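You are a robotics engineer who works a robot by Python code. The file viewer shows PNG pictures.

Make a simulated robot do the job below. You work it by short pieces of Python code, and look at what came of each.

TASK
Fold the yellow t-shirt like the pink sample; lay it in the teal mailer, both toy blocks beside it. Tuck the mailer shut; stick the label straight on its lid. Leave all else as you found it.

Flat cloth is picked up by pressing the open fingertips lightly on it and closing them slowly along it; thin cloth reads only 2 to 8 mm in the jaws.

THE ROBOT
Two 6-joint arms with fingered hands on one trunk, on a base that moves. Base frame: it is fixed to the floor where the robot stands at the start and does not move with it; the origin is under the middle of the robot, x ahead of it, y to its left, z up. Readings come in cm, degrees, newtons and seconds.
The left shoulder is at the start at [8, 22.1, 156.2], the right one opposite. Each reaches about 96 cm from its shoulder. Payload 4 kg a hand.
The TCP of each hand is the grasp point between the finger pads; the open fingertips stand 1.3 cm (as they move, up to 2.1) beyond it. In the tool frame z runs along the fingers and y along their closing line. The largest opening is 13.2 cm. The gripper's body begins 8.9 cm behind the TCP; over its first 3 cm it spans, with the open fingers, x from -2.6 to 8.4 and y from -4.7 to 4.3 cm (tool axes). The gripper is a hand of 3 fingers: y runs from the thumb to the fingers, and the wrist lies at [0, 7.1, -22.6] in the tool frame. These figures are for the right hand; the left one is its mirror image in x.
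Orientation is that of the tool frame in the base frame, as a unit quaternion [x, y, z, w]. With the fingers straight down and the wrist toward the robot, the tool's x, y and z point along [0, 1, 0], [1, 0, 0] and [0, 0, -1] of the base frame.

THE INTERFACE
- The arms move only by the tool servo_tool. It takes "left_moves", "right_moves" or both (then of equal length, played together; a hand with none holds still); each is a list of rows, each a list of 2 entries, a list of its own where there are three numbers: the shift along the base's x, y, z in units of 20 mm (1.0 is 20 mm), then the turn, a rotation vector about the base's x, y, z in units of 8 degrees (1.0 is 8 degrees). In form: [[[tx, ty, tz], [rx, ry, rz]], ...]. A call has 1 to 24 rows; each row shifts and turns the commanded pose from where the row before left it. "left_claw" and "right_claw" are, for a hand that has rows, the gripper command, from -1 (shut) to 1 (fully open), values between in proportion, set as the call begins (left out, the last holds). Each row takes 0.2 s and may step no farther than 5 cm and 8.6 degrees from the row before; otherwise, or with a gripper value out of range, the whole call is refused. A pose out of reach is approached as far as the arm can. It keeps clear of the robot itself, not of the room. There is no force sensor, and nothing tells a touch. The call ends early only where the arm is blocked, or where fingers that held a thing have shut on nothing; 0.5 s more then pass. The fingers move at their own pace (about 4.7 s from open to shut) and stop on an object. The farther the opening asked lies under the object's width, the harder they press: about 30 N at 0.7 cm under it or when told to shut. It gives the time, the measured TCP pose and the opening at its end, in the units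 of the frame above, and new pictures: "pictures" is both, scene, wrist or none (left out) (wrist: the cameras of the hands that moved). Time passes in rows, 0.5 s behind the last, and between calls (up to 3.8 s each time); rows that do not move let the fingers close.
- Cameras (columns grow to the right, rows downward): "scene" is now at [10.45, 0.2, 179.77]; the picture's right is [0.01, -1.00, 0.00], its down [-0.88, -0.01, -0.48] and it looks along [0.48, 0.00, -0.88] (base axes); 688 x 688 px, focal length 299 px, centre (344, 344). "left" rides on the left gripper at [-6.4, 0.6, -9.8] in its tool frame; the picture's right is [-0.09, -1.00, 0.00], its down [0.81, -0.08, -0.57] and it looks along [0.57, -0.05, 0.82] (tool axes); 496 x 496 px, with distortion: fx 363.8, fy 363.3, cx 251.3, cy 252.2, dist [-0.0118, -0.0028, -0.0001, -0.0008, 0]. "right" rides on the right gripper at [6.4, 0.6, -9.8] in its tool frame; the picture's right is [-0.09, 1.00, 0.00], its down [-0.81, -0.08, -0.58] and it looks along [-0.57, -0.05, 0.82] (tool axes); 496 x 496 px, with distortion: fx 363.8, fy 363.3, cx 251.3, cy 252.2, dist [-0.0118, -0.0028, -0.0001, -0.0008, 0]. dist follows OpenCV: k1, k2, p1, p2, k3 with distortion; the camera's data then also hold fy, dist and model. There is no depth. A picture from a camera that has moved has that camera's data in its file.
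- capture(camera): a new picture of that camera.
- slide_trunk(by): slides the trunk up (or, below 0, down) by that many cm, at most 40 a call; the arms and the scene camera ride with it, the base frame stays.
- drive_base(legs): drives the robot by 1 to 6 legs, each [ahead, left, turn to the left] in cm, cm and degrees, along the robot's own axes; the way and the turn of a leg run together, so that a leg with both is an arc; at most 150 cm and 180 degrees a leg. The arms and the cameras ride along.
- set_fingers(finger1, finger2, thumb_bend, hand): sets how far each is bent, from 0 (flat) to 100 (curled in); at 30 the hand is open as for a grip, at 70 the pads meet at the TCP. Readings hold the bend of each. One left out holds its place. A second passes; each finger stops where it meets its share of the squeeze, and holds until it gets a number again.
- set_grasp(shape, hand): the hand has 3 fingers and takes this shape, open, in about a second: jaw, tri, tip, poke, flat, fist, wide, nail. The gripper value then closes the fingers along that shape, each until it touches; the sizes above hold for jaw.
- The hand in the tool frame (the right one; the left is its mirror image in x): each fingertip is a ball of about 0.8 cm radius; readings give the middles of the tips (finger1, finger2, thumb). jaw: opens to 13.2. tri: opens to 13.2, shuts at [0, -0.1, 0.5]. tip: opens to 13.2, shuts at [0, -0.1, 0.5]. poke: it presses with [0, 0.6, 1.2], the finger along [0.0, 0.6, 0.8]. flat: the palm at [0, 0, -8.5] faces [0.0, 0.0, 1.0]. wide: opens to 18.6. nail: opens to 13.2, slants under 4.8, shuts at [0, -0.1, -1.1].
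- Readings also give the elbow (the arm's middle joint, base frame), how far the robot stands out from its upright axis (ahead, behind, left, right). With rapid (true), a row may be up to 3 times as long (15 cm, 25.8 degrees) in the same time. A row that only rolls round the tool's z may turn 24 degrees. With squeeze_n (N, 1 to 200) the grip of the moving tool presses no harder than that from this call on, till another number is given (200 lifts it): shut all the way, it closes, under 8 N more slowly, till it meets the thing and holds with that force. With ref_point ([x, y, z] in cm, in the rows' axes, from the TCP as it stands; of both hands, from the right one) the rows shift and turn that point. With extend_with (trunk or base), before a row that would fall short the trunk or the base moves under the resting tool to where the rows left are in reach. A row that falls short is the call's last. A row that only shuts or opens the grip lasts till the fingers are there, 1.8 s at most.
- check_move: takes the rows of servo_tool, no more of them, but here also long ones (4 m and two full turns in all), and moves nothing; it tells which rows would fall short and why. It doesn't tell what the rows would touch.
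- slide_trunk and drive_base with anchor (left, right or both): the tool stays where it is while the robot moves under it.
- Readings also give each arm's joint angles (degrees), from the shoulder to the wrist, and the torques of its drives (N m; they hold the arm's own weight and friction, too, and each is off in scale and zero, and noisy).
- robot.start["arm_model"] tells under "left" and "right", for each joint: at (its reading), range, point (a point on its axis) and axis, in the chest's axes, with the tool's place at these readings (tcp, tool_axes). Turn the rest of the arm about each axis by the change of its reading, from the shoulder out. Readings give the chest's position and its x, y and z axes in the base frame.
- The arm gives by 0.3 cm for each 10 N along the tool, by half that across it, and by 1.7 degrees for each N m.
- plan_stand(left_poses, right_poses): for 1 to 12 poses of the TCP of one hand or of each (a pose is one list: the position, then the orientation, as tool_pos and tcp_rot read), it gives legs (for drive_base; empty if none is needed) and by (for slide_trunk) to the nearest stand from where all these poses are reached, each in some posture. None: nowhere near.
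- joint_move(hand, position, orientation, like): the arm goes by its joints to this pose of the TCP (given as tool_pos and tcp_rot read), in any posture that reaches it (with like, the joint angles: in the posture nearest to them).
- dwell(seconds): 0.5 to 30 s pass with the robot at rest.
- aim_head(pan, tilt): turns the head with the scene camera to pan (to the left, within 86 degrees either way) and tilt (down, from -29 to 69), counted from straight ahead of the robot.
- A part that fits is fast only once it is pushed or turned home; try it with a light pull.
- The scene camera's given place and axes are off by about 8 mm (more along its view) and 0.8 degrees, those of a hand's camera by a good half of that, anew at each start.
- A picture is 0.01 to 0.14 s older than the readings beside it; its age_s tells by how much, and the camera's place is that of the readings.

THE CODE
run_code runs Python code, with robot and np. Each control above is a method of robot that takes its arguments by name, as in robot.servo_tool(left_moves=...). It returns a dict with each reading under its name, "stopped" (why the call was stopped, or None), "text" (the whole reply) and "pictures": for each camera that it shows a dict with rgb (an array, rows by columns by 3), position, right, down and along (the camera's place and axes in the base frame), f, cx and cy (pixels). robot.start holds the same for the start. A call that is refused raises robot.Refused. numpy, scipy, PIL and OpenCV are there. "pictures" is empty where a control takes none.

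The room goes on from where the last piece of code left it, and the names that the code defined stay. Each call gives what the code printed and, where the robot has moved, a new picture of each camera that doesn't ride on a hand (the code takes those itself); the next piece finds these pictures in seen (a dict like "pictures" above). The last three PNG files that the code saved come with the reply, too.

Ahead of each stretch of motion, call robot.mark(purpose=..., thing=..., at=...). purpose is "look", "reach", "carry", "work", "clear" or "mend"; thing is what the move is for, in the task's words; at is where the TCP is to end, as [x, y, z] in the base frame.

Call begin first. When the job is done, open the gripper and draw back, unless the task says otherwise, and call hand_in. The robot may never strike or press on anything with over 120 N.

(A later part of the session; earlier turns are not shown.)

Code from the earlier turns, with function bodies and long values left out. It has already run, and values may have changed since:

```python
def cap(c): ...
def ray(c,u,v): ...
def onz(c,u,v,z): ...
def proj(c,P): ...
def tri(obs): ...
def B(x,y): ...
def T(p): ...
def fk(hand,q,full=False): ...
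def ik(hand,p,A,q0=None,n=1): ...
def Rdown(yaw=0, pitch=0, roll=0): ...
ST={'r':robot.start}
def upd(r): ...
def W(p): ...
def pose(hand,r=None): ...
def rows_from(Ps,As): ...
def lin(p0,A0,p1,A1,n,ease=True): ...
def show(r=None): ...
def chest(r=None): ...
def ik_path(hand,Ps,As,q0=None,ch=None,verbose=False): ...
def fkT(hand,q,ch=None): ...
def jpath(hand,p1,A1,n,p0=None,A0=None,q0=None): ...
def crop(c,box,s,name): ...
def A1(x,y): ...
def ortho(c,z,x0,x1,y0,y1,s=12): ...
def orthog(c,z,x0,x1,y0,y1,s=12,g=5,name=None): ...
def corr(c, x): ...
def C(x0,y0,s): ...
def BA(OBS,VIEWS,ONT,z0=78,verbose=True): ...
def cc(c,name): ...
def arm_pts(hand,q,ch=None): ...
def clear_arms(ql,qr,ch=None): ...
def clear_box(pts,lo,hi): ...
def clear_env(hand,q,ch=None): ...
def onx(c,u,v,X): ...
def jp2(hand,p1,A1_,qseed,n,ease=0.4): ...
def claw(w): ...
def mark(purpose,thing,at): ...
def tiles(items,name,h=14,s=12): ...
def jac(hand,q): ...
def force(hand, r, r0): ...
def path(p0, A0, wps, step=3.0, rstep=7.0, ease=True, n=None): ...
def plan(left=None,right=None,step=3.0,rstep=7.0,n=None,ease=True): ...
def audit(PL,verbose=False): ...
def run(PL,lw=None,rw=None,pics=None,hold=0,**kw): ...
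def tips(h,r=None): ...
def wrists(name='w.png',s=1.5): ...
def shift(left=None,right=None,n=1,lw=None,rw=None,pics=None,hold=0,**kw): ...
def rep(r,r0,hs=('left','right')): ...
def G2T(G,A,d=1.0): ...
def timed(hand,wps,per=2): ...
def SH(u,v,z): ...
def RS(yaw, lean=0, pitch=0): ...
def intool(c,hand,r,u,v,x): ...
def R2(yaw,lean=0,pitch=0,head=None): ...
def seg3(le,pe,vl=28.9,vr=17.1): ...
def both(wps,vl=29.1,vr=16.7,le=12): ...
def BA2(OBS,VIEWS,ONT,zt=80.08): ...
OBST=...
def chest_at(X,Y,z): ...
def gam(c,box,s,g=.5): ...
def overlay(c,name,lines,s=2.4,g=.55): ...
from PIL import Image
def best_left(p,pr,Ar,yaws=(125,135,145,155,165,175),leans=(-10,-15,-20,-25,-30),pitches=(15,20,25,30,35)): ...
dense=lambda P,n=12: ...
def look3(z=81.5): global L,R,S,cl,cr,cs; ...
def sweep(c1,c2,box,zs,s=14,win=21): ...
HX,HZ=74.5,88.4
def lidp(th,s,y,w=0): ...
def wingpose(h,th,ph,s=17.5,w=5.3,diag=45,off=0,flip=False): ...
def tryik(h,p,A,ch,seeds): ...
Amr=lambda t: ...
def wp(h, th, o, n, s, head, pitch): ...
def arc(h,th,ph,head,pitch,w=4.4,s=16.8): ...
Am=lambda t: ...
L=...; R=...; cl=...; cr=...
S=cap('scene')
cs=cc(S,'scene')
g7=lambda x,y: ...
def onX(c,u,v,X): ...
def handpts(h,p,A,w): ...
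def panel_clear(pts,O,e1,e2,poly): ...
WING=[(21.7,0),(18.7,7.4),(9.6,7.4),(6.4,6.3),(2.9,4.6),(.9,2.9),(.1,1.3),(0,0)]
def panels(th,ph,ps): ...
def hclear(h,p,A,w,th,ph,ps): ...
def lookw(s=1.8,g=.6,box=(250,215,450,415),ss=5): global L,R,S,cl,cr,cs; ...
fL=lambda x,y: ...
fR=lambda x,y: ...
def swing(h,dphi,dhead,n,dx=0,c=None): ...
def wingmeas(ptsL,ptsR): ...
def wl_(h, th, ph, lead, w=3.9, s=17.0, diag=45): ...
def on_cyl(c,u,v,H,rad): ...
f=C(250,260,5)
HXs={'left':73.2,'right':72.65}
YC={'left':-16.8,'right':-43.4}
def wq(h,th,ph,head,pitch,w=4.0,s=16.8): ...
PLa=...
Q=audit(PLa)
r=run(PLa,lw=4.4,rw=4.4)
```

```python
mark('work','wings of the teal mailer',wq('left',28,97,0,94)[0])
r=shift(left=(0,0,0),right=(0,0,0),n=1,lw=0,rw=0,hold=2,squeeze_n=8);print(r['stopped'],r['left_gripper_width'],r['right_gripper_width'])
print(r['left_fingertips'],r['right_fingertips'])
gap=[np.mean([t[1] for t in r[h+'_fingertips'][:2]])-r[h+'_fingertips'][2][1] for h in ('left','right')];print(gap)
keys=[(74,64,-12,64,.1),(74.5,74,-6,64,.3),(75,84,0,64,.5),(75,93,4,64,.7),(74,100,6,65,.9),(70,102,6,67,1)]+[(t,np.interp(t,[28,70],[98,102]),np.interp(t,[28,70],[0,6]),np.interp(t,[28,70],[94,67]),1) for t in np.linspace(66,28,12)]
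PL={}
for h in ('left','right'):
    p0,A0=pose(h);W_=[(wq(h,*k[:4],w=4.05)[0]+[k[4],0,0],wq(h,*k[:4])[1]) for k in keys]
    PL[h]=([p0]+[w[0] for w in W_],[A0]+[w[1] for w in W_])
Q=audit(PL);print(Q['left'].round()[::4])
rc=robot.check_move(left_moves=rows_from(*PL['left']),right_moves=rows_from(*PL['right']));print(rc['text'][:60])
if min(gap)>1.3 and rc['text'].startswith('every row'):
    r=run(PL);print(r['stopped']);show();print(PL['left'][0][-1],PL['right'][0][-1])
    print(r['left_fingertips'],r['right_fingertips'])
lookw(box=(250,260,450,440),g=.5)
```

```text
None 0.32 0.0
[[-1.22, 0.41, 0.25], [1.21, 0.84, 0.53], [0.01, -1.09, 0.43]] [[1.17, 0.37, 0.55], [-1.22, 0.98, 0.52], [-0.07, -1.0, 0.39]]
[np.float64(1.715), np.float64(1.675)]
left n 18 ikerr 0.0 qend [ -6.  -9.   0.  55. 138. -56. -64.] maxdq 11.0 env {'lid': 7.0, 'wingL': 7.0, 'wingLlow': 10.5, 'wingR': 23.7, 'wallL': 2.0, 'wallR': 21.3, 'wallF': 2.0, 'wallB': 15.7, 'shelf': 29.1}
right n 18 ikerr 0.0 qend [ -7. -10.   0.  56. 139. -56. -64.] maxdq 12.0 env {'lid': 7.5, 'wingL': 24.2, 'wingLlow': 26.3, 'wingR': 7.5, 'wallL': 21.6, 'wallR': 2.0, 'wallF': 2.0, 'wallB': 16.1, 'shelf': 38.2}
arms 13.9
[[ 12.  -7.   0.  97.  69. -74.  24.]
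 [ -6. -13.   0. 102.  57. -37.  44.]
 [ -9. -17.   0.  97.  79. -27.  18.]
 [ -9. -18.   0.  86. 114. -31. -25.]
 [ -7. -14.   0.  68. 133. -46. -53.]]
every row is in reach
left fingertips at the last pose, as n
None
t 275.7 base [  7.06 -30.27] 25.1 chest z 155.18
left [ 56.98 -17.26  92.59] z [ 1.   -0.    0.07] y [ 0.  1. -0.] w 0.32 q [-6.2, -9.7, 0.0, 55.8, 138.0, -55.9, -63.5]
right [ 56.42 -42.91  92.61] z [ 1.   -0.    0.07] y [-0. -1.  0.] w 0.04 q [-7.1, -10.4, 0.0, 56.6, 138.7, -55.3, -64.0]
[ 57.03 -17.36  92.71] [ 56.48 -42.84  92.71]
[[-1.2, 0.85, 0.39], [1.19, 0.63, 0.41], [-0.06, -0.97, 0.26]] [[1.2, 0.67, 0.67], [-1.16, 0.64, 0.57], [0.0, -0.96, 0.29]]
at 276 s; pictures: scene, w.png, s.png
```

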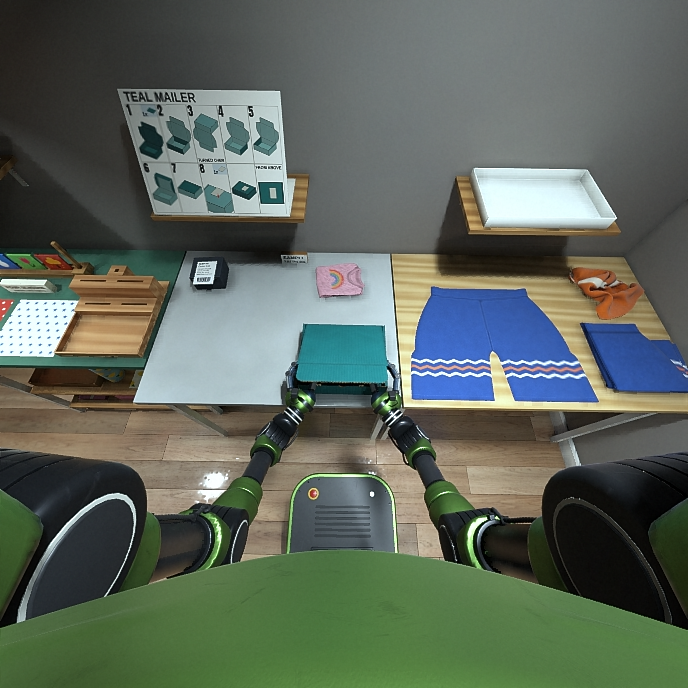

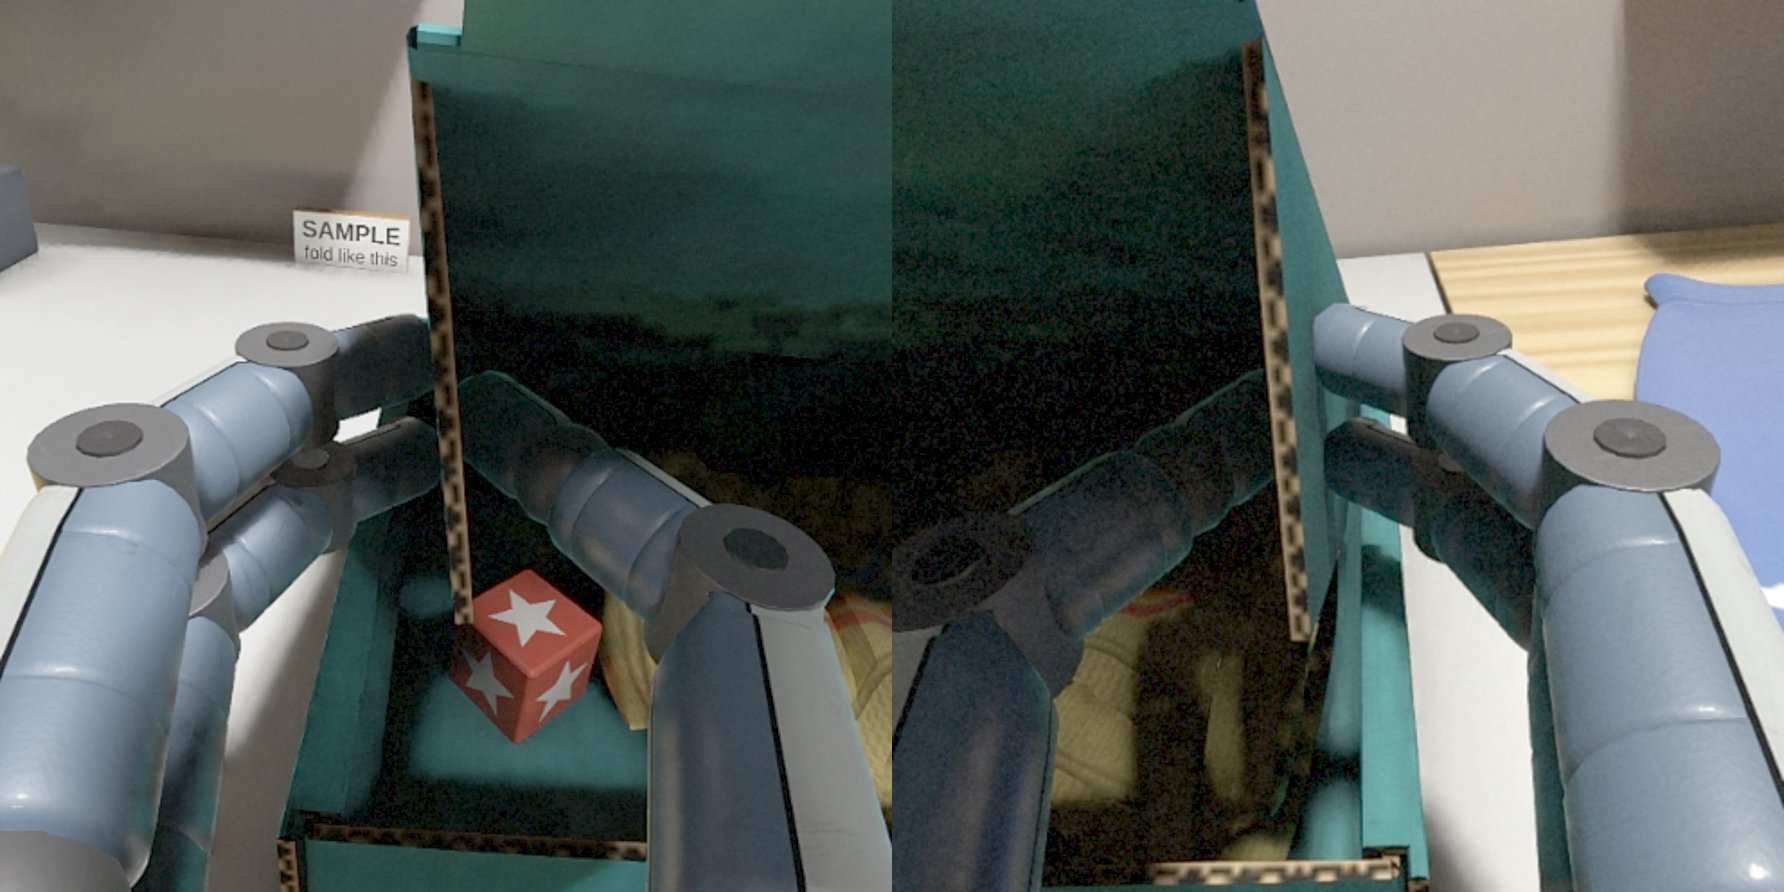

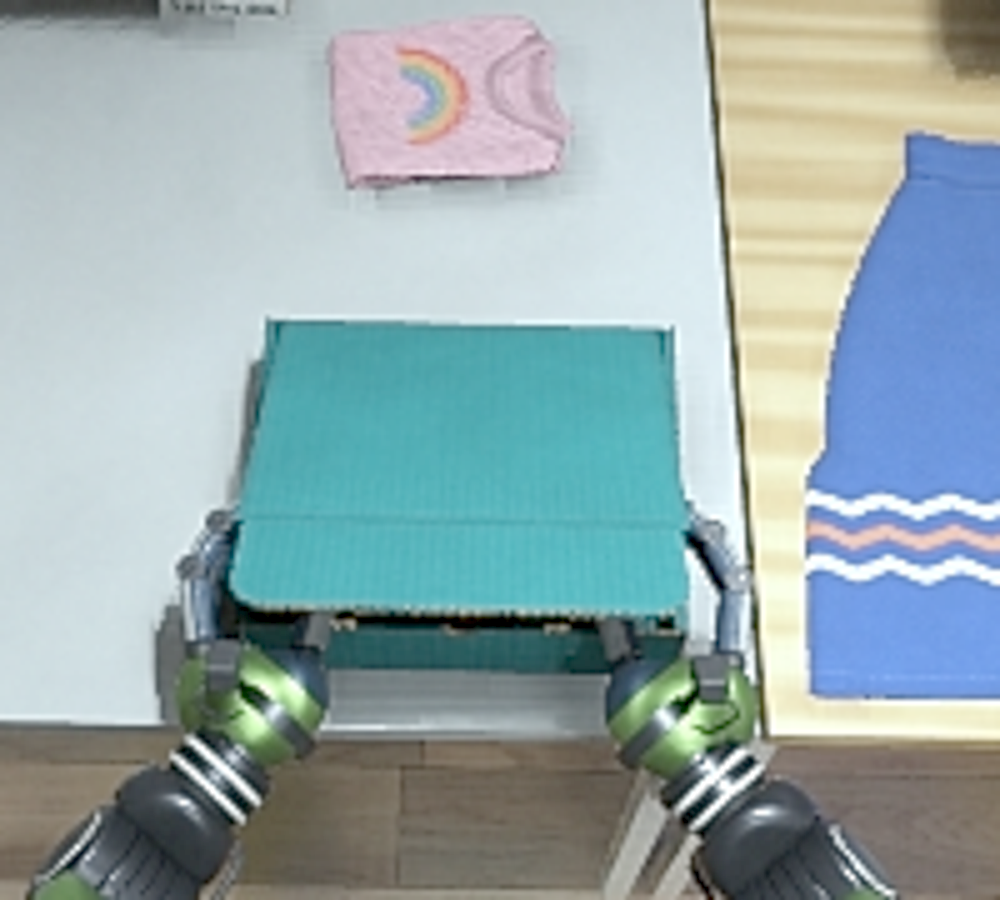

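```python
Image.fromarray(np.hstack([gam(L,(130,420,380,496),3.5,.5),gam(R,(100,420,350,496),3.5,.5)])).save('w.png')
Image.fromarray(orthog(cs,88.4,44,80,-48,-12,26,g=2)).save('o.png')
print('front inner ear L',[T(onz(cl,*fL(*uv),88.25)) for uv in ((320,830),(640,851))],'outer',[T(onz(cl,*fL(*uv),88.25)) for uv in ((280,840),)])
print('front R',[T(onz(cr,*fR(*uv),88.25)) for uv in ((1160,873),(1390,867))],[T(onz(cr,*fR(*uv),88.25)) for uv in ((1425,878),(1362,846))])
print('back',[T(onz(cs,*f(*uv),88.4)) for uv in ((267,319),(674,327),(283,320),(657,328))])
H=np.array([73.9,88.4])
print('crease',[on_cyl(cs,*f(*uv),H,22.2) for uv in ((243,514),(465,519),(685,525))])
print('tip',[on_cyl(cs,*f(*uv),H,29.8) for uv in ((262,606),(460,611),(660,615))])
print('creaseL cam',on_cyl(cl,*fL(414,38),np.array([74.2,88.4]),22.2))
```

```text
front inner ear L [array([ 51.66, -15.66,  88.25]), array([ 51.54, -20.67,  88.25])] outer [array([ 51.48, -15.09,  88.25])]
front R [array([ 51.26, -40.36,  88.25]), array([ 51.2 , -43.71,  88.25])] [array([ 51.03, -44.19,  88.25]), array([ 51.52, -43.31,  88.25])]
back [array([ 74.18, -15.76,  88.4 ]), array([ 73.67, -44.55,  88.4 ]), array([ 74.1, -16.9,  88.4]), array([ 73.58, -43.34,  88.4 ])]
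crease [(array([ 54.25, -16.99,  98.74]), np.float64(27.749990810103387)), (array([ 54.12, -29.95,  98.48]), np.float64(26.992269480956406)), (array([ 53.95, -42.85,  98.14]), np.float64(26.026293252102068))]
tip [(array([ 47.32, -18.98, 101.88]), np.float64(26.8885309629673)), (array([ 47.19, -29.74, 101.61]), np.float64(26.31843347656809)), (array([ 47.09, -40.65, 101.41]), np.float64(25.88502283734165))]
creaseL cam (array([ 54.54, -16.3 ,  98.71]), np.float64(27.68187111815529))
at 276 s; pictures: w.png, o.png
```

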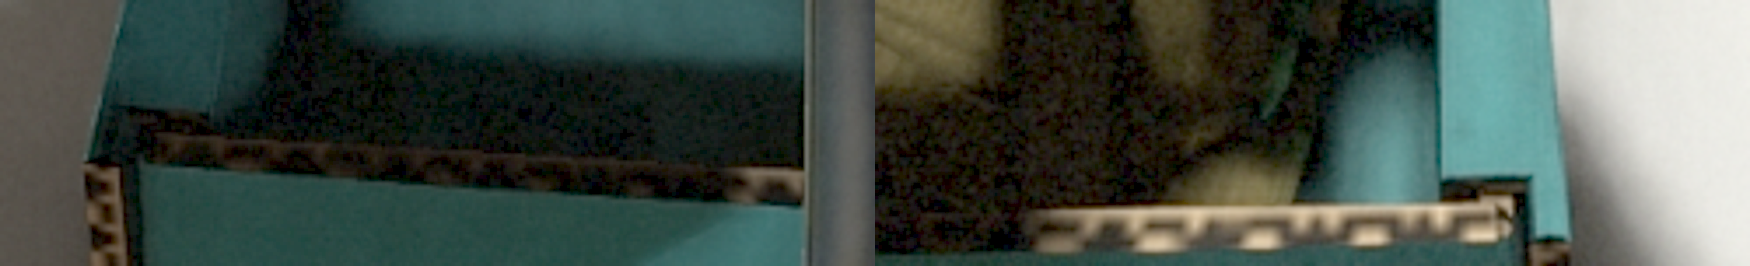

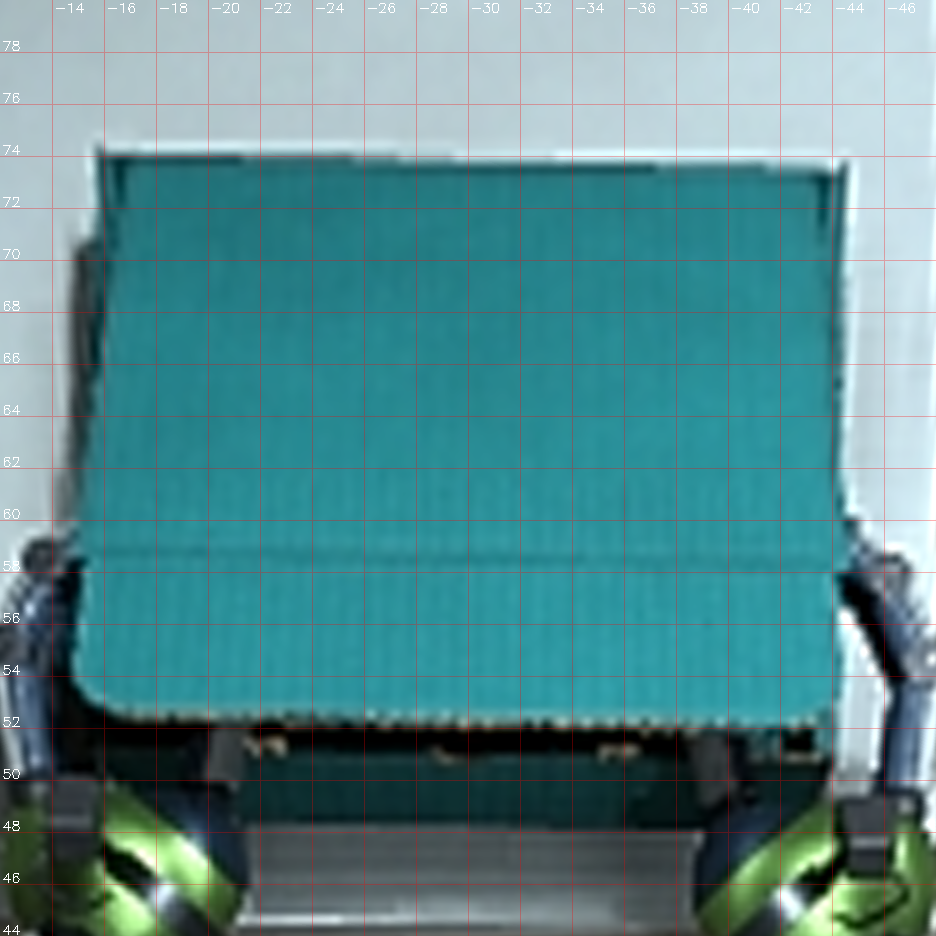

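```python
import inspect
lookw(1.8,1.0,(250,260,450,440),5) if False else None
```

```text
at 276 s; pictures: none, as the robot has not moved
```

```python
lookw(1.8,.6,(250,260,450,440),5)
Image.fromarray(gam(S,(0,0,688,688),1.5,.7)).save('full.png')
show()
print(OBST, WING)
```

```text
t 275.7 base [  7.06 -30.27] 25.1 chest z 155.18
left [ 56.98 -17.26  92.59] z [ 1.   -0.    0.07] y [ 0.  1. -0.] w 0.32 q [-6.2, -9.7, 0.0, 55.8, 138.0, -55.9, -63.5]
right [ 56.42 -42.91  92.61] z [ 1.   -0.    0.07] y [-0. -1.  0.] w 0.04 q [-7.1, -10.4, 0.0, 56.6, 138.7, -55.3, -64.0]
{'lid': ([74, -43.6, 88], [75, -17, 118.2]), 'wingL': ([74, -17, 95], [75, -9.6, 108.5]), 'wingLlow': ([74, -17, 89], [75, -12, 95]), 'wingR': ([74, -51.4, 91], [75, -43, 108.5]), 'wallL': ([51.7, -16.8, 80], [75, -15.6, 88.3]), 'wallR': ([51.5, -44.4, 80], [75, -43.1, 88.3]), 'wallF': ([51.5, -44.4, 80], [52.2, -15.6, 88.3]), 'wallB': ([74, -44.4, 80], [75, -15.6, 88.3]), 'shelf': ([95, -18, 112], [120, 32, 145])} [(21.7, 0), (18.7, 7.4), (9.6, 7.4), (6.4, 6.3), (2.9, 4.6), (0.9, 2.9), (0.1, 1.3), (0, 0)]
at 276 s; pictures: w.png, s.png, full.png
```

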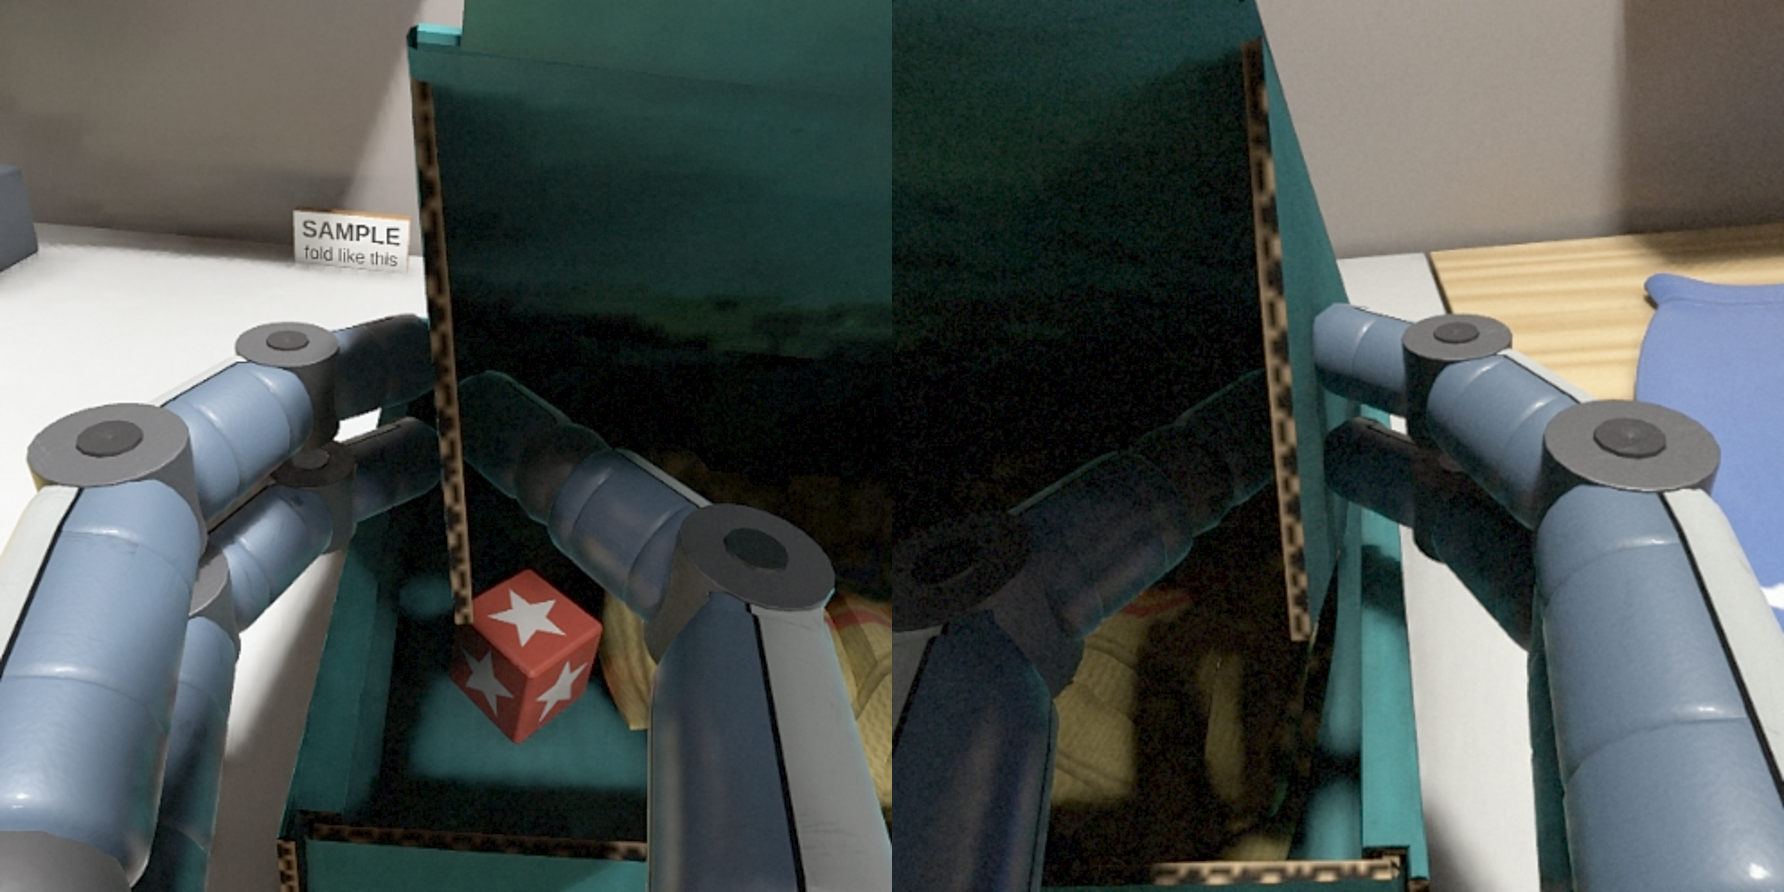

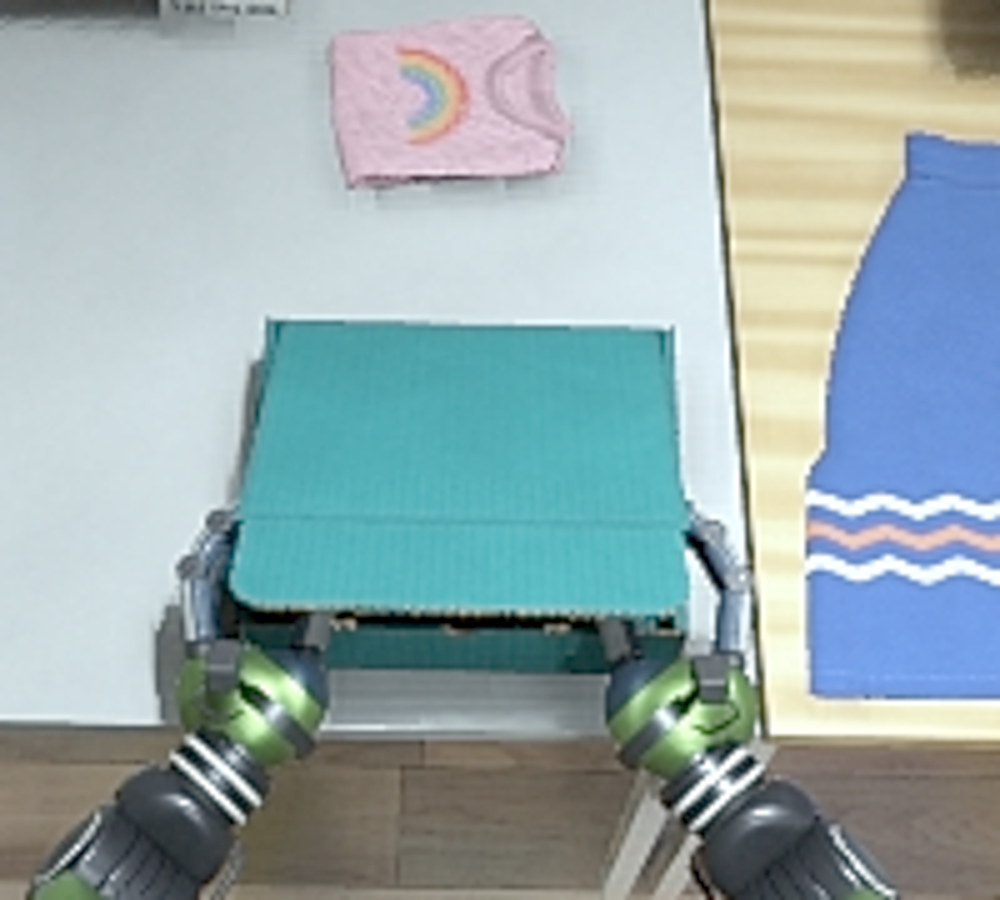

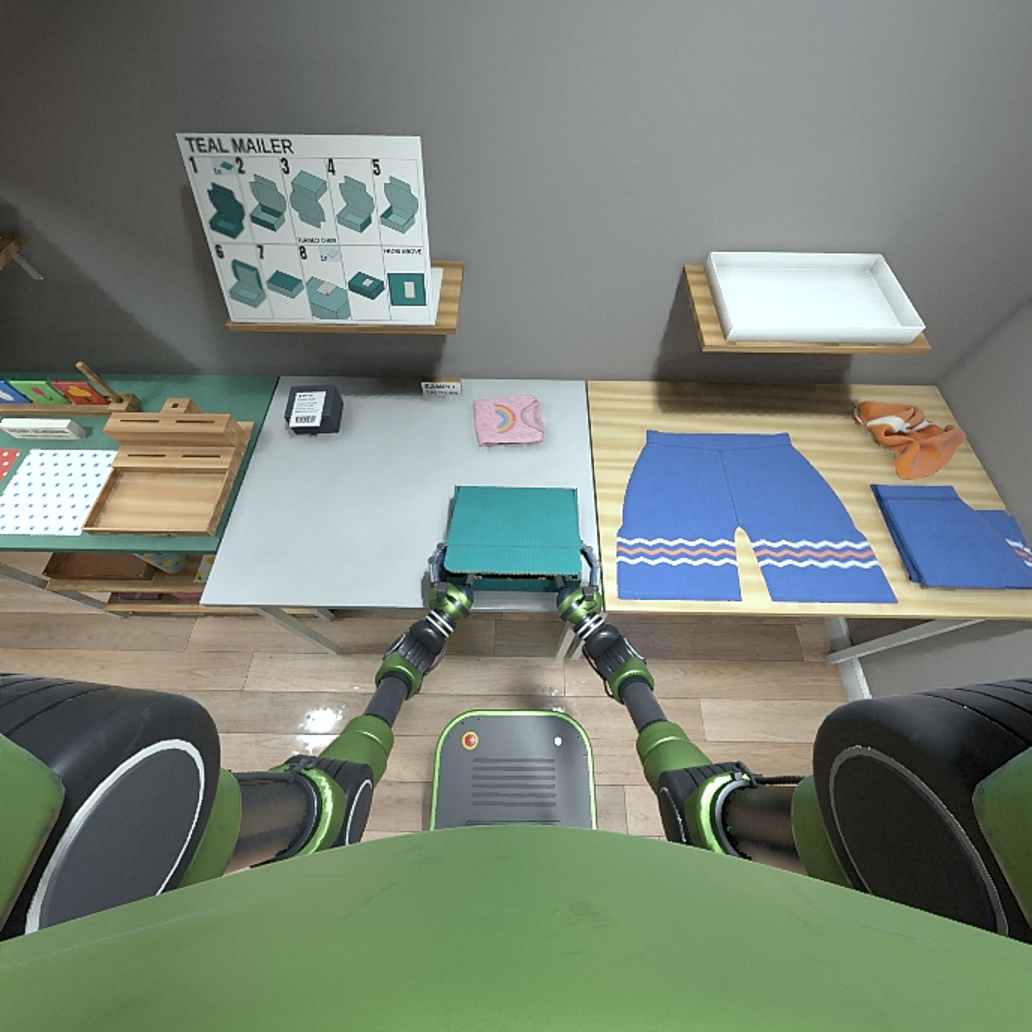

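```python
HXs={'left':74.15,'right':73.65}
for k in ('lid','wingL','wingLlow','wingR'): OBST.pop(k,None)
HX=73.9;YM=-30.1
def flap_pt(th,ps,w,off=.95):
    t=np.radians(th);a=np.radians(th-ps)
    c=np.array([HX-22.2*np.cos(t),YM,HZ+22.2*np.sin(t)])
    return c+w*np.array([-np.cos(a),0,np.sin(a)])+off*np.array([np.sin(a),0,np.cos(a)])
def push_pose(th,ps,w,pitch,op=2.4,off=.95):
    A=R2(-90,0,pitch,0);return flap_pt(th,ps,w,off)-A@np.array([-1.2,op/2+.8,.5]),A
q=np.array(ST['r']['right_joint angles'])
for th,ps,w,pt in [(27,0,6.2,35),(27,10,6.2,37),(26,25,6.2,42),(25,40,6.1,50),(24,55,6.0,58),(23,70,5.9,68),(22,85,5.8,80),(21,106,5.7,97),(17.5,103,5.7,97)]:
    p,A=push_pose(th,ps,w,pt)
    Q,E=ik_path('right',[p],[A],q0=q);q=Q[0]
    print(th,ps,pt,p.round(2),q.round(),E.round(2),hclear('right',p,A,2.4,th,90,ps))
for pt in (94,80,65,50,35,20,5):
    p,A=push_pose(27,0,6.2,pt)
    Q,E=ik_path('right',[p],[A],q0=q);q=Q[0];print(pt,p.round(1),q.round(),E.round(2),hclear('right',p,A,2.4,27,90,0))
print(ST['r']['right_fingertips'],ST['r']['right_bend'])
```

```text
27 0 35 [ 49.72 -28.1  103.24] [-55. -17.   0. 115. 164.  46. -38.] [7.4] {'tuck': (-0.0, 1.1, 8.1), 'box': 13.3}
27 10 37 [ 49.13 -28.1  102.32] [-55. -18.   0. 114. 164.  43. -39.] [6.46] {'tuck': (-0.0, 1.0, 8.3), 'box': 12.5}
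26 25 42 [ 48.32 -28.1  100.36] [-54. -20.   0. 111. 164.  35. -41.] [4.43] {'tuck': (-0.0, 0.9, 8.6), 'box': 10.7}
25 40 50 [ 48.03 -28.1   98.36] [-52. -22.   0. 107. 164.  25. -45.] [1.83] {'tuck': (-0.0, 0.8, 8.8), 'box': 8.8}
24 55 58 [ 48.2  -28.1   96.44] [-50. -22.   0. 100. 158.  13. -45.] [0.] {'lid': (3.6, 4.5, 12.7), 'tuck': (-0.0, 0.7, 9.0), 'box': 6.9}
23 70 68 [ 48.73 -28.1   94.71] [-53. -20.   0.  89.  71.  11.  37.] [0.] {'lid': (3.3, 4.2, 12.2), 'tuck': (-0.0, 0.6, 9.1), 'box': 5.0}
22 85 80 [ 49.55 -28.1   93.25] [-54. -15.   0.  74.  31.  26.  70.] [0.] {'lid': (3.0, 4.1, 11.8), 'tuck': (-0.0, 0.5, 9.2), 'box': 3.2}
21 106 97 [ 51.09 -28.1   91.89] [-51.  -2.   0.  42.  13.  56.  77.] [0.] {'lid': (2.7, 3.8, 11.3), 'tuck': (-0.0, 0.4, 9.4), 'box': 1.6}
17.5 103 97 [ 50.69 -28.1   90.6 ] [-52.   2.   0.  34.  13.  60.  78.] [0.] {'lid': (2.7, 3.8, 11.3), 'tuck': (-0.0, 0.4, 9.4), 'box': 0.4}
94 [ 48.4 -28.1 103.3] [-57. -20.   0.  87.  34.  31.  56.] [0.] {'tuck': (-0.8, 0.3, 7.0), 'box': 13.3}
80 [ 48.7 -28.1 103.4] [-56. -24.   0.  99.  68.  16.  31.] [0.] {'tuck': (-0.4, 0.7, 7.2), 'box': 13.3}
65 [ 49.1 -28.1 103.4] [-51. -24.   0. 110. 152.  17. -43.] [0.] {'tuck': (-0.1, 1.1, 7.4), 'box': 13.3}
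50 [ 49.4 -28.1 103.4] [-52. -21.   0. 114. 164.  33. -46.] [2.91] {'tuck': (-0.0, 1.2, 7.7), 'box': 13.3}
35 [ 49.7 -28.1 103.2] [-55. -17.   0. 115. 164.  46. -38.] [7.4] {'tuck': (-0.0, 1.1, 8.1), 'box': 13.3}
20 [ 50.  -28.1 103. ] [-57. -13.   0. 114. 164.  56. -31.] [12.44] {'tuck': (-0.0, 0.9, 8.5), 'box': 13.3}
5 [ 50.2 -28.1 102.7] [-58.  -9.   0. 112. 164.  64. -25.] [17.88] {'lid': (4.0, 4.7, 13.0), 'tuck': (-0.0, 0.7, 8.9), 'box': 13.2}
[[1.2, 0.67, 0.67], [-1.16, 0.64, 0.57], [0.0, -0.96, 0.29]] [70.0, 70.0, 69.0]
at 276 s; pictures: none, as the robot has not moved
```

```python
for j in robot.start['arm_model']['right']['joints'] if 'joints' in robot.start['arm_model']['right'] else robot.start['arm_model']['right'].items(): print(j)
rng=np.random.default_rng(0)
def allik(h,p,A,ch=None,n=25):
    out=[]
    for i in range(n):
        s=np.array([rng.uniform(-70,30),rng.uniform(-30,10),0,rng.uniform(30,120),rng.uniform(-160,160),rng.uniform(-100,100),rng.uniform(-160,160)])
        Q,E=ik_path(h,[np.array(p,float)],[A],q0=s,ch=ch)
        if E[0]<.05 and not any(np.abs(Q[0]-o).max()<3 for o in out): out.append(Q[0])
    return [o.round() for o in out]
print(allik('right',*pose('right')))
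for th,ps,w,pt in [(27,0,6.2,20),(26,25,6.2,42),(24,55,6.0,58),(22,85,5.8,80),(21,106,5.7,97)]:
    print(pt,allik('right',*push_pose(th,ps,w,pt)))
```

```text
('at', [-3.81, 27.6, 0.0, 48.02, 2.7, -115.4, 4.06])
('range', [[-107.0, 107.0], [-66.0, 124.0], [0.0, 0.0], [2.0, 147.0], [-164.0, 164.0], [-115.0, 115.0], [-172.0, 172.0]])
('point', [[7.59, -22.21, 10.38], [7.61, -22.2, 0.02], [12.84, -21.84, -9.94], [28.38, -20.8, -31.41], [38.03, -20.15, -37.77], [60.52, -18.65, -43.49], [56.05, -18.64, -48.88]])
('axis', [[0.0025, 0.0007, -1.0], [0.0665, -0.9978, -0.0006], [0.0, 0.0, 0.0], [0.0665, -0.9978, -0.0006], [0.9671, 0.0646, -0.2459], [0.0549, -0.9974, -0.0463], [-0.6391, 0.0005, -0.7692]])
('slides', [False, False, False, False, False, False, False])
('tcp', [53.56, -18.63, -66.09])
('tool_axes', [[-0.0004, 1.0, 0.001], [1.0, 0.0004, 0.0049], [0.0049, 0.001, -1.0]])
[array([ -7., -10.,   0.,  56., -41.,  55., 116.]), array([ -7., -10.,   0.,  56., 139., -55., -64.])]
20 [array([-32.,  -8.,   0., 115.,  25., -71., 114.]), array([ -32.,   -8.,    0.,  115., -155.,   71.,  -66.])]
42 [array([-43., -20.,   0., 114.,  11., -39., 112.])]
58 [array([-50., -22.,   0., 100., -22., -13., 135.]), array([-50., -22.,   0., 100., 158.,  13., -45.])]
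80 [array([-54., -15.,   0.,  74.,  31.,  26.,  70.]), array([ -54.,  -15.,    0.,   74., -149.,  -26., -110.])]
97 [array([-51.,  -2.,   0.,  42.,  13.,  56.,  77.])]
at 276 s; pictures: none, as the robot has not moved
```

```python
OP=2.2
def push_pose(th,ps,w,pitch,head=20,op=OP,off=.95):
    A=R2(-90,0,pitch,head);return flap_pt(th,ps,w,off)-A@np.array([-1.2,op/2+.8,.5]),A
p0,A0=pose('right')
pe,Ae=push_pose(27,0,6.4,46,22,off=1.25)
wps=[(p0+[0,-.4,0],A0),(p0+[-5.5,-.5,.2],A0),((43.6,-41.5,95.5),R2(-90,0,86,5)),((42.3,-36.5,102.5),R2(-90,0,66,15)),((45.5,-31,105.2),R2(-90,0,50,21)),(pe,Ae)]
Ps,As=timed('right',wps,[3,3,4,4,3,3])
PL={'right':(Ps,As)}
Q=audit(PL)['right']
for i,(p,A,q) in enumerate(zip(Ps,As,Q)): print(i,p.round(1),q.round(),hclear('right',p,A,OP,27,92,0))
q=Q[-1]
for th,ps,w,pt,hd in [(27,0,6.4,46,22),(27,10,6.35,50,22),(26,25,6.3,56,22),(25,40,6.2,63,21),(24,55,6.1,70,20),(23,70,6.0,78,19),(22,85,5.85,86,18),(21,106,5.7,97,16),(17.5,103,5.7,97,16)]:
    p,A=push_pose(th,ps,w,pt,hd)
    Qq,E=ik_path('right',[p],[A],q0=q);q=Qq[0]
    print(th,ps,pt,p.round(2),q.round(),E.round(2),hclear('right',p,A,OP,th,90,ps))
print(robot.check_move(right_moves=rows_from(*PL['right']))['text'][:300])
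```

```text
right n 20 ikerr 0.0 qend [-28. -21.   0. 118.  44. -57.  68.] maxdq 20.0 env {'wallL': 17.6, 'wallR': 2.0, 'wallF': 2.0, 'wallB': 16.3, 'shelf': 46.3}
arms 8.6
0 [ 56.4 -42.9  92.6] [ -7. -10.   0.  56. 139. -55. -64.] {'lid': (2.3, 2.9, 6.8), 'wR': (0.6, 1.3, 5.2), 'tuck': (4.4, 4.8, 2.2), 'box': 2.4}
1 [ 56.4 -43.1  92.6] [ -7. -10.   0.  56. 138. -56. -64.] {'lid': (2.4, 2.9, 6.8), 'wR': (0.7, 1.1, 5.2), 'tuck': (4.5, 4.8, 2.2), 'box': 2.4}
2 [ 56.4 -43.2  92.6] [ -6. -10.   0.  56. 138. -56. -63.] {'lid': (2.5, 2.9, 6.8), 'wR': (0.9, 1.0, 5.2), 'tuck': (4.6, 4.7, 2.3), 'box': 2.4}
3 [ 56.4 -43.3  92.6] [ -6. -10.   0.  56. 137. -56. -63.] {'lid': (2.5, 2.9, 6.9), 'wR': (1.0, 0.9, 5.2), 'tuck': (4.6, 4.7, 2.3), 'box': 2.4}
4 [ 55.4 -43.4  92.6] [ -6. -11.   0.  57. 138. -56. -63.] {'lid': (2.9, 3.4, 7.9), 'wR': (1.0, 0.8, 6.2), 'tuck': (4.2, 4.7, 3.1), 'box': 2.5}
5 [ 53.2 -43.4  92.7] [ -7. -15.   0.  60. 139. -56. -64.] {'lid': (3.8, 4.3, 10.1), 'wR': (1.1, 0.8, 8.5), 'tuck': (4.0, 4.7, 4.7), 'box': 2.6}
6 [ 50.9 -43.4  92.8] [ -8. -18.   0.  62. 140. -56. -65.] {'wR': (2.1, 2.1, 10.7), 'box': 2.7}
7 [ 48.9 -43.2  93.1] [ -8. -22.   0.  67. 137. -54. -62.] {'wR': (3.8, 4.1, 12.9), 'box': 3.4}
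8 [ 46.6 -42.8  93.7] [ -9. -26.   0.  73. 135. -52. -59.] {'box': 5.2}
9 [ 44.7 -42.2  94.6] [-11. -30.   0.  79. 135. -49. -56.] {'box': 7.2}
10 [ 43.6 -41.5  95.5] [-14. -33.   0.  84. 134. -46. -53.] {'box': 8.6}
11 [ 43.1 -40.6  96.9] [-14. -36.   0.  92. 123. -41. -39.] {'box': 10.0}
12 [ 42.7 -39.4  98.9] [-16. -39.   0. 101. 110. -37. -23.] {'tuck': (3.2, 4.7, 12.2), 'box': 11.7}
13 [ 42.4 -38.  100.9] [-19. -41.   0. 109.  95. -34.  -4.] {'tuck': (2.9, 4.3, 12.4), 'box': 13.4}
14 [ 42.3 -36.5 102.5] [-21. -41.   0. 116.  80. -35.  15.] {'tuck': (3.2, 4.4, 12.7), 'box': 14.8}
15 [ 42.9 -34.7 103.7] [-24. -39.   0. 120.  65. -38.  35.] {'tuck': (3.2, 4.2, 12.5), 'box': 15.5}
16 [ 44.2 -32.6 104.8] [-26. -35.   0. 123.  53. -44.  51.] {'tuck': (2.5, 3.6, 11.9), 'box': 15.9}
17 [ 45.5 -31.  105.2] [-27. -30.   0. 124.  47. -53.  61.] {'tuck': (1.8, 3.0, 11.3), 'box': 15.9}
18 [ 46.6 -29.8 105.1] [-28. -27.   0. 123.  45. -54.  65.] {'tuck': (1.2, 2.3, 10.5), 'box': 15.4}
19 [ 47.6 -28.8 104.6] [-28. -24.   0. 121.  44. -56.  67.] {'tuck': (0.7, 1.6, 9.5), 'box': 14.7}
20 [ 48.7 -28.2 103.7] [-28. -21.   0. 118.  44. -57.  68.] {'tuck': (0.3, 0.8, 8.2), 'box': 13.6}
27 0 46 [ 48.58 -28.16 103.44] [-28. -21.   0. 118.  44. -57.  67.] [0.] {'tuck': (-0.0, 0.5, 8.1), 'box': 13.4}
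27 10 50 [ 47.97 -28.19 102.48] [-29. -24.   0. 116.  47. -50.  61.] [0.] {'tuck': (-0.0, 0.7, 8.2), 'box': 12.5}
26 25 56 [ 47.19 -28.24 100.47] [-31. -26.   0. 111.  56. -41.  47.] [0.] {'tuck': (-0.0, 1.0, 8.3), 'box': 10.7}
25 40 63 [ 46.96 -28.29  98.39] [-33. -27.   0. 104.  72. -31.  27.] [0.] {'tuck': (-0.0, 1.3, 8.5), 'box': 8.8}
24 55 70 [ 47.2  -28.33  96.4 ] [-34. -25.   0.  95.  97. -27.  -2.] [0.] {'tuck': (-0.0, 1.5, 8.6), 'box': 6.9}
23 70 78 [ 47.83 -28.38  94.61] [-35. -22.   0.  83. 125. -30. -35.] [0.] {'lid': (3.8, 5.6, 12.8), 'tuck': (-0.0, 1.7, 8.8), 'box': 5.0}
22 85 86 [ 48.83 -28.42  93.17] [-35. -17.   0.  70. 142. -40. -57.] [0.] {'lid': (3.3, 5.1, 12.2), 'tuck': (-0.0, 1.7, 9.0), 'box': 3.2}
21 106 97 [ 50.59 -28.45  91.89] [-34.  -6.   0.  46. 153. -58. -77.] [0.] {'lid': (2.7, 4.3, 11.3), 'tuck': (-0.0, 1.4, 9.3), 'box': 1.5}
17.5 103 97 [ 50.19 -28.45  90.6 ] [-35.  -3.   0.  40. 155. -61. -80.] [0.] {'lid': (2.7, 4.3, 11.3), 'tuck': (-0.0, 1.4, 9.4), 'box': 0.4}
every row is in reach
right fingertips at the last pose, as now bent (base frame): [[57.5, -4.0, 104.3], [56.4, -5.3, 102.6], [55.6, -3.7, 103.6]]
at 276 s; pictures: scene
```

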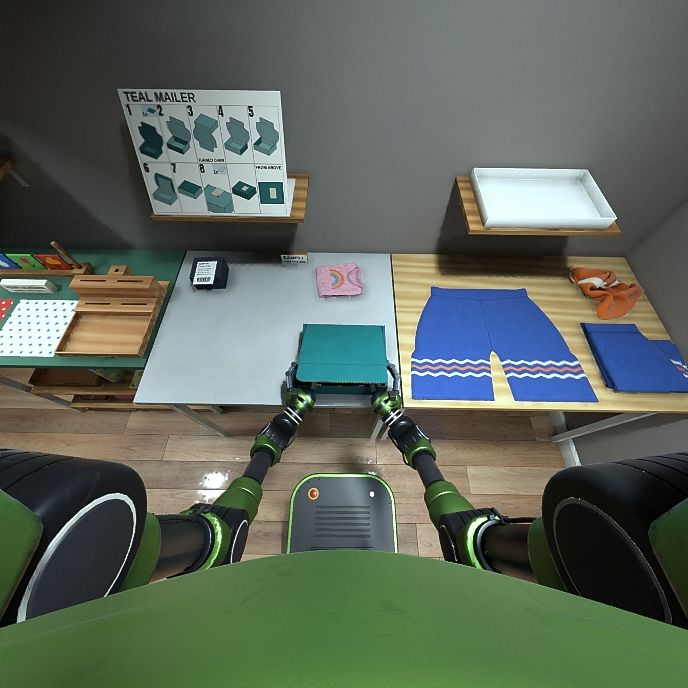

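```python
pe,Ae=push_pose(27,0,6.4,46,24,off=1.6)
wps=[(p0+[0,-.4,0],A0),(p0+[-5.5,-.5,.2],A0),((44.0,-41.5,95.5),R2(-90,0,86,7)),((42.8,-36.5,102.5),R2(-90,0,66,19)),((45.5,-31,105.2),R2(-90,0,50,24)),(pe,Ae)]
Ps,As=timed('right',wps,[3,2,3,4,3,3])
PL={'right':(Ps,As)}
Q=audit(PL)['right']
print(min(min(v) if isinstance(v,tuple) else v for p,A in list(zip(Ps,As))[4:] for v in hclear('right',p,A,OP,27,92,0).values()))
t=robot.check_move(right_moves=rows_from(*PL['right']))['text'];print(t[:100])
if t.startswith('every row'):
    mark('reach','tuck flap of the teal mailer',pe)
    r=run(PL,rw=OP);show()
    lookw(1.8,.6,(250,260,450,440),5)
```

```text
right n 18 ikerr 0.0 qend [-27. -21.   0. 118.  46. -60.  65.] maxdq 17.0 env {'wallL': 17.8, 'wallR': 2.0, 'wallF': 2.0, 'wallB': 16.3, 'shelf': 46.2}
arms 8.8
0.6
every row is in reach
right fingertips at the last pose, as now bent (base frame): [[57.6, -3.9, 104
t 279.8 base [  7.06 -30.27] 25.1 chest z 155.18
left [ 57.   -17.28  92.73] z [ 1.   -0.    0.07] y [ 0.  1. -0.] w 0.2 q [-6.2, -9.7, 0.0, 55.9, 137.9, -55.9, -63.5]
right [ 48.85 -28.17 104.08] z [ 0.66  0.29 -0.69] y [ 0.4  -0.91 -0.  ] w 2.36 q [-26.9, -21.2, 0.0, 119.0, 45.4, -59.6, 65.4]
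at 280 s; pictures: scene, w.png, s.png
```

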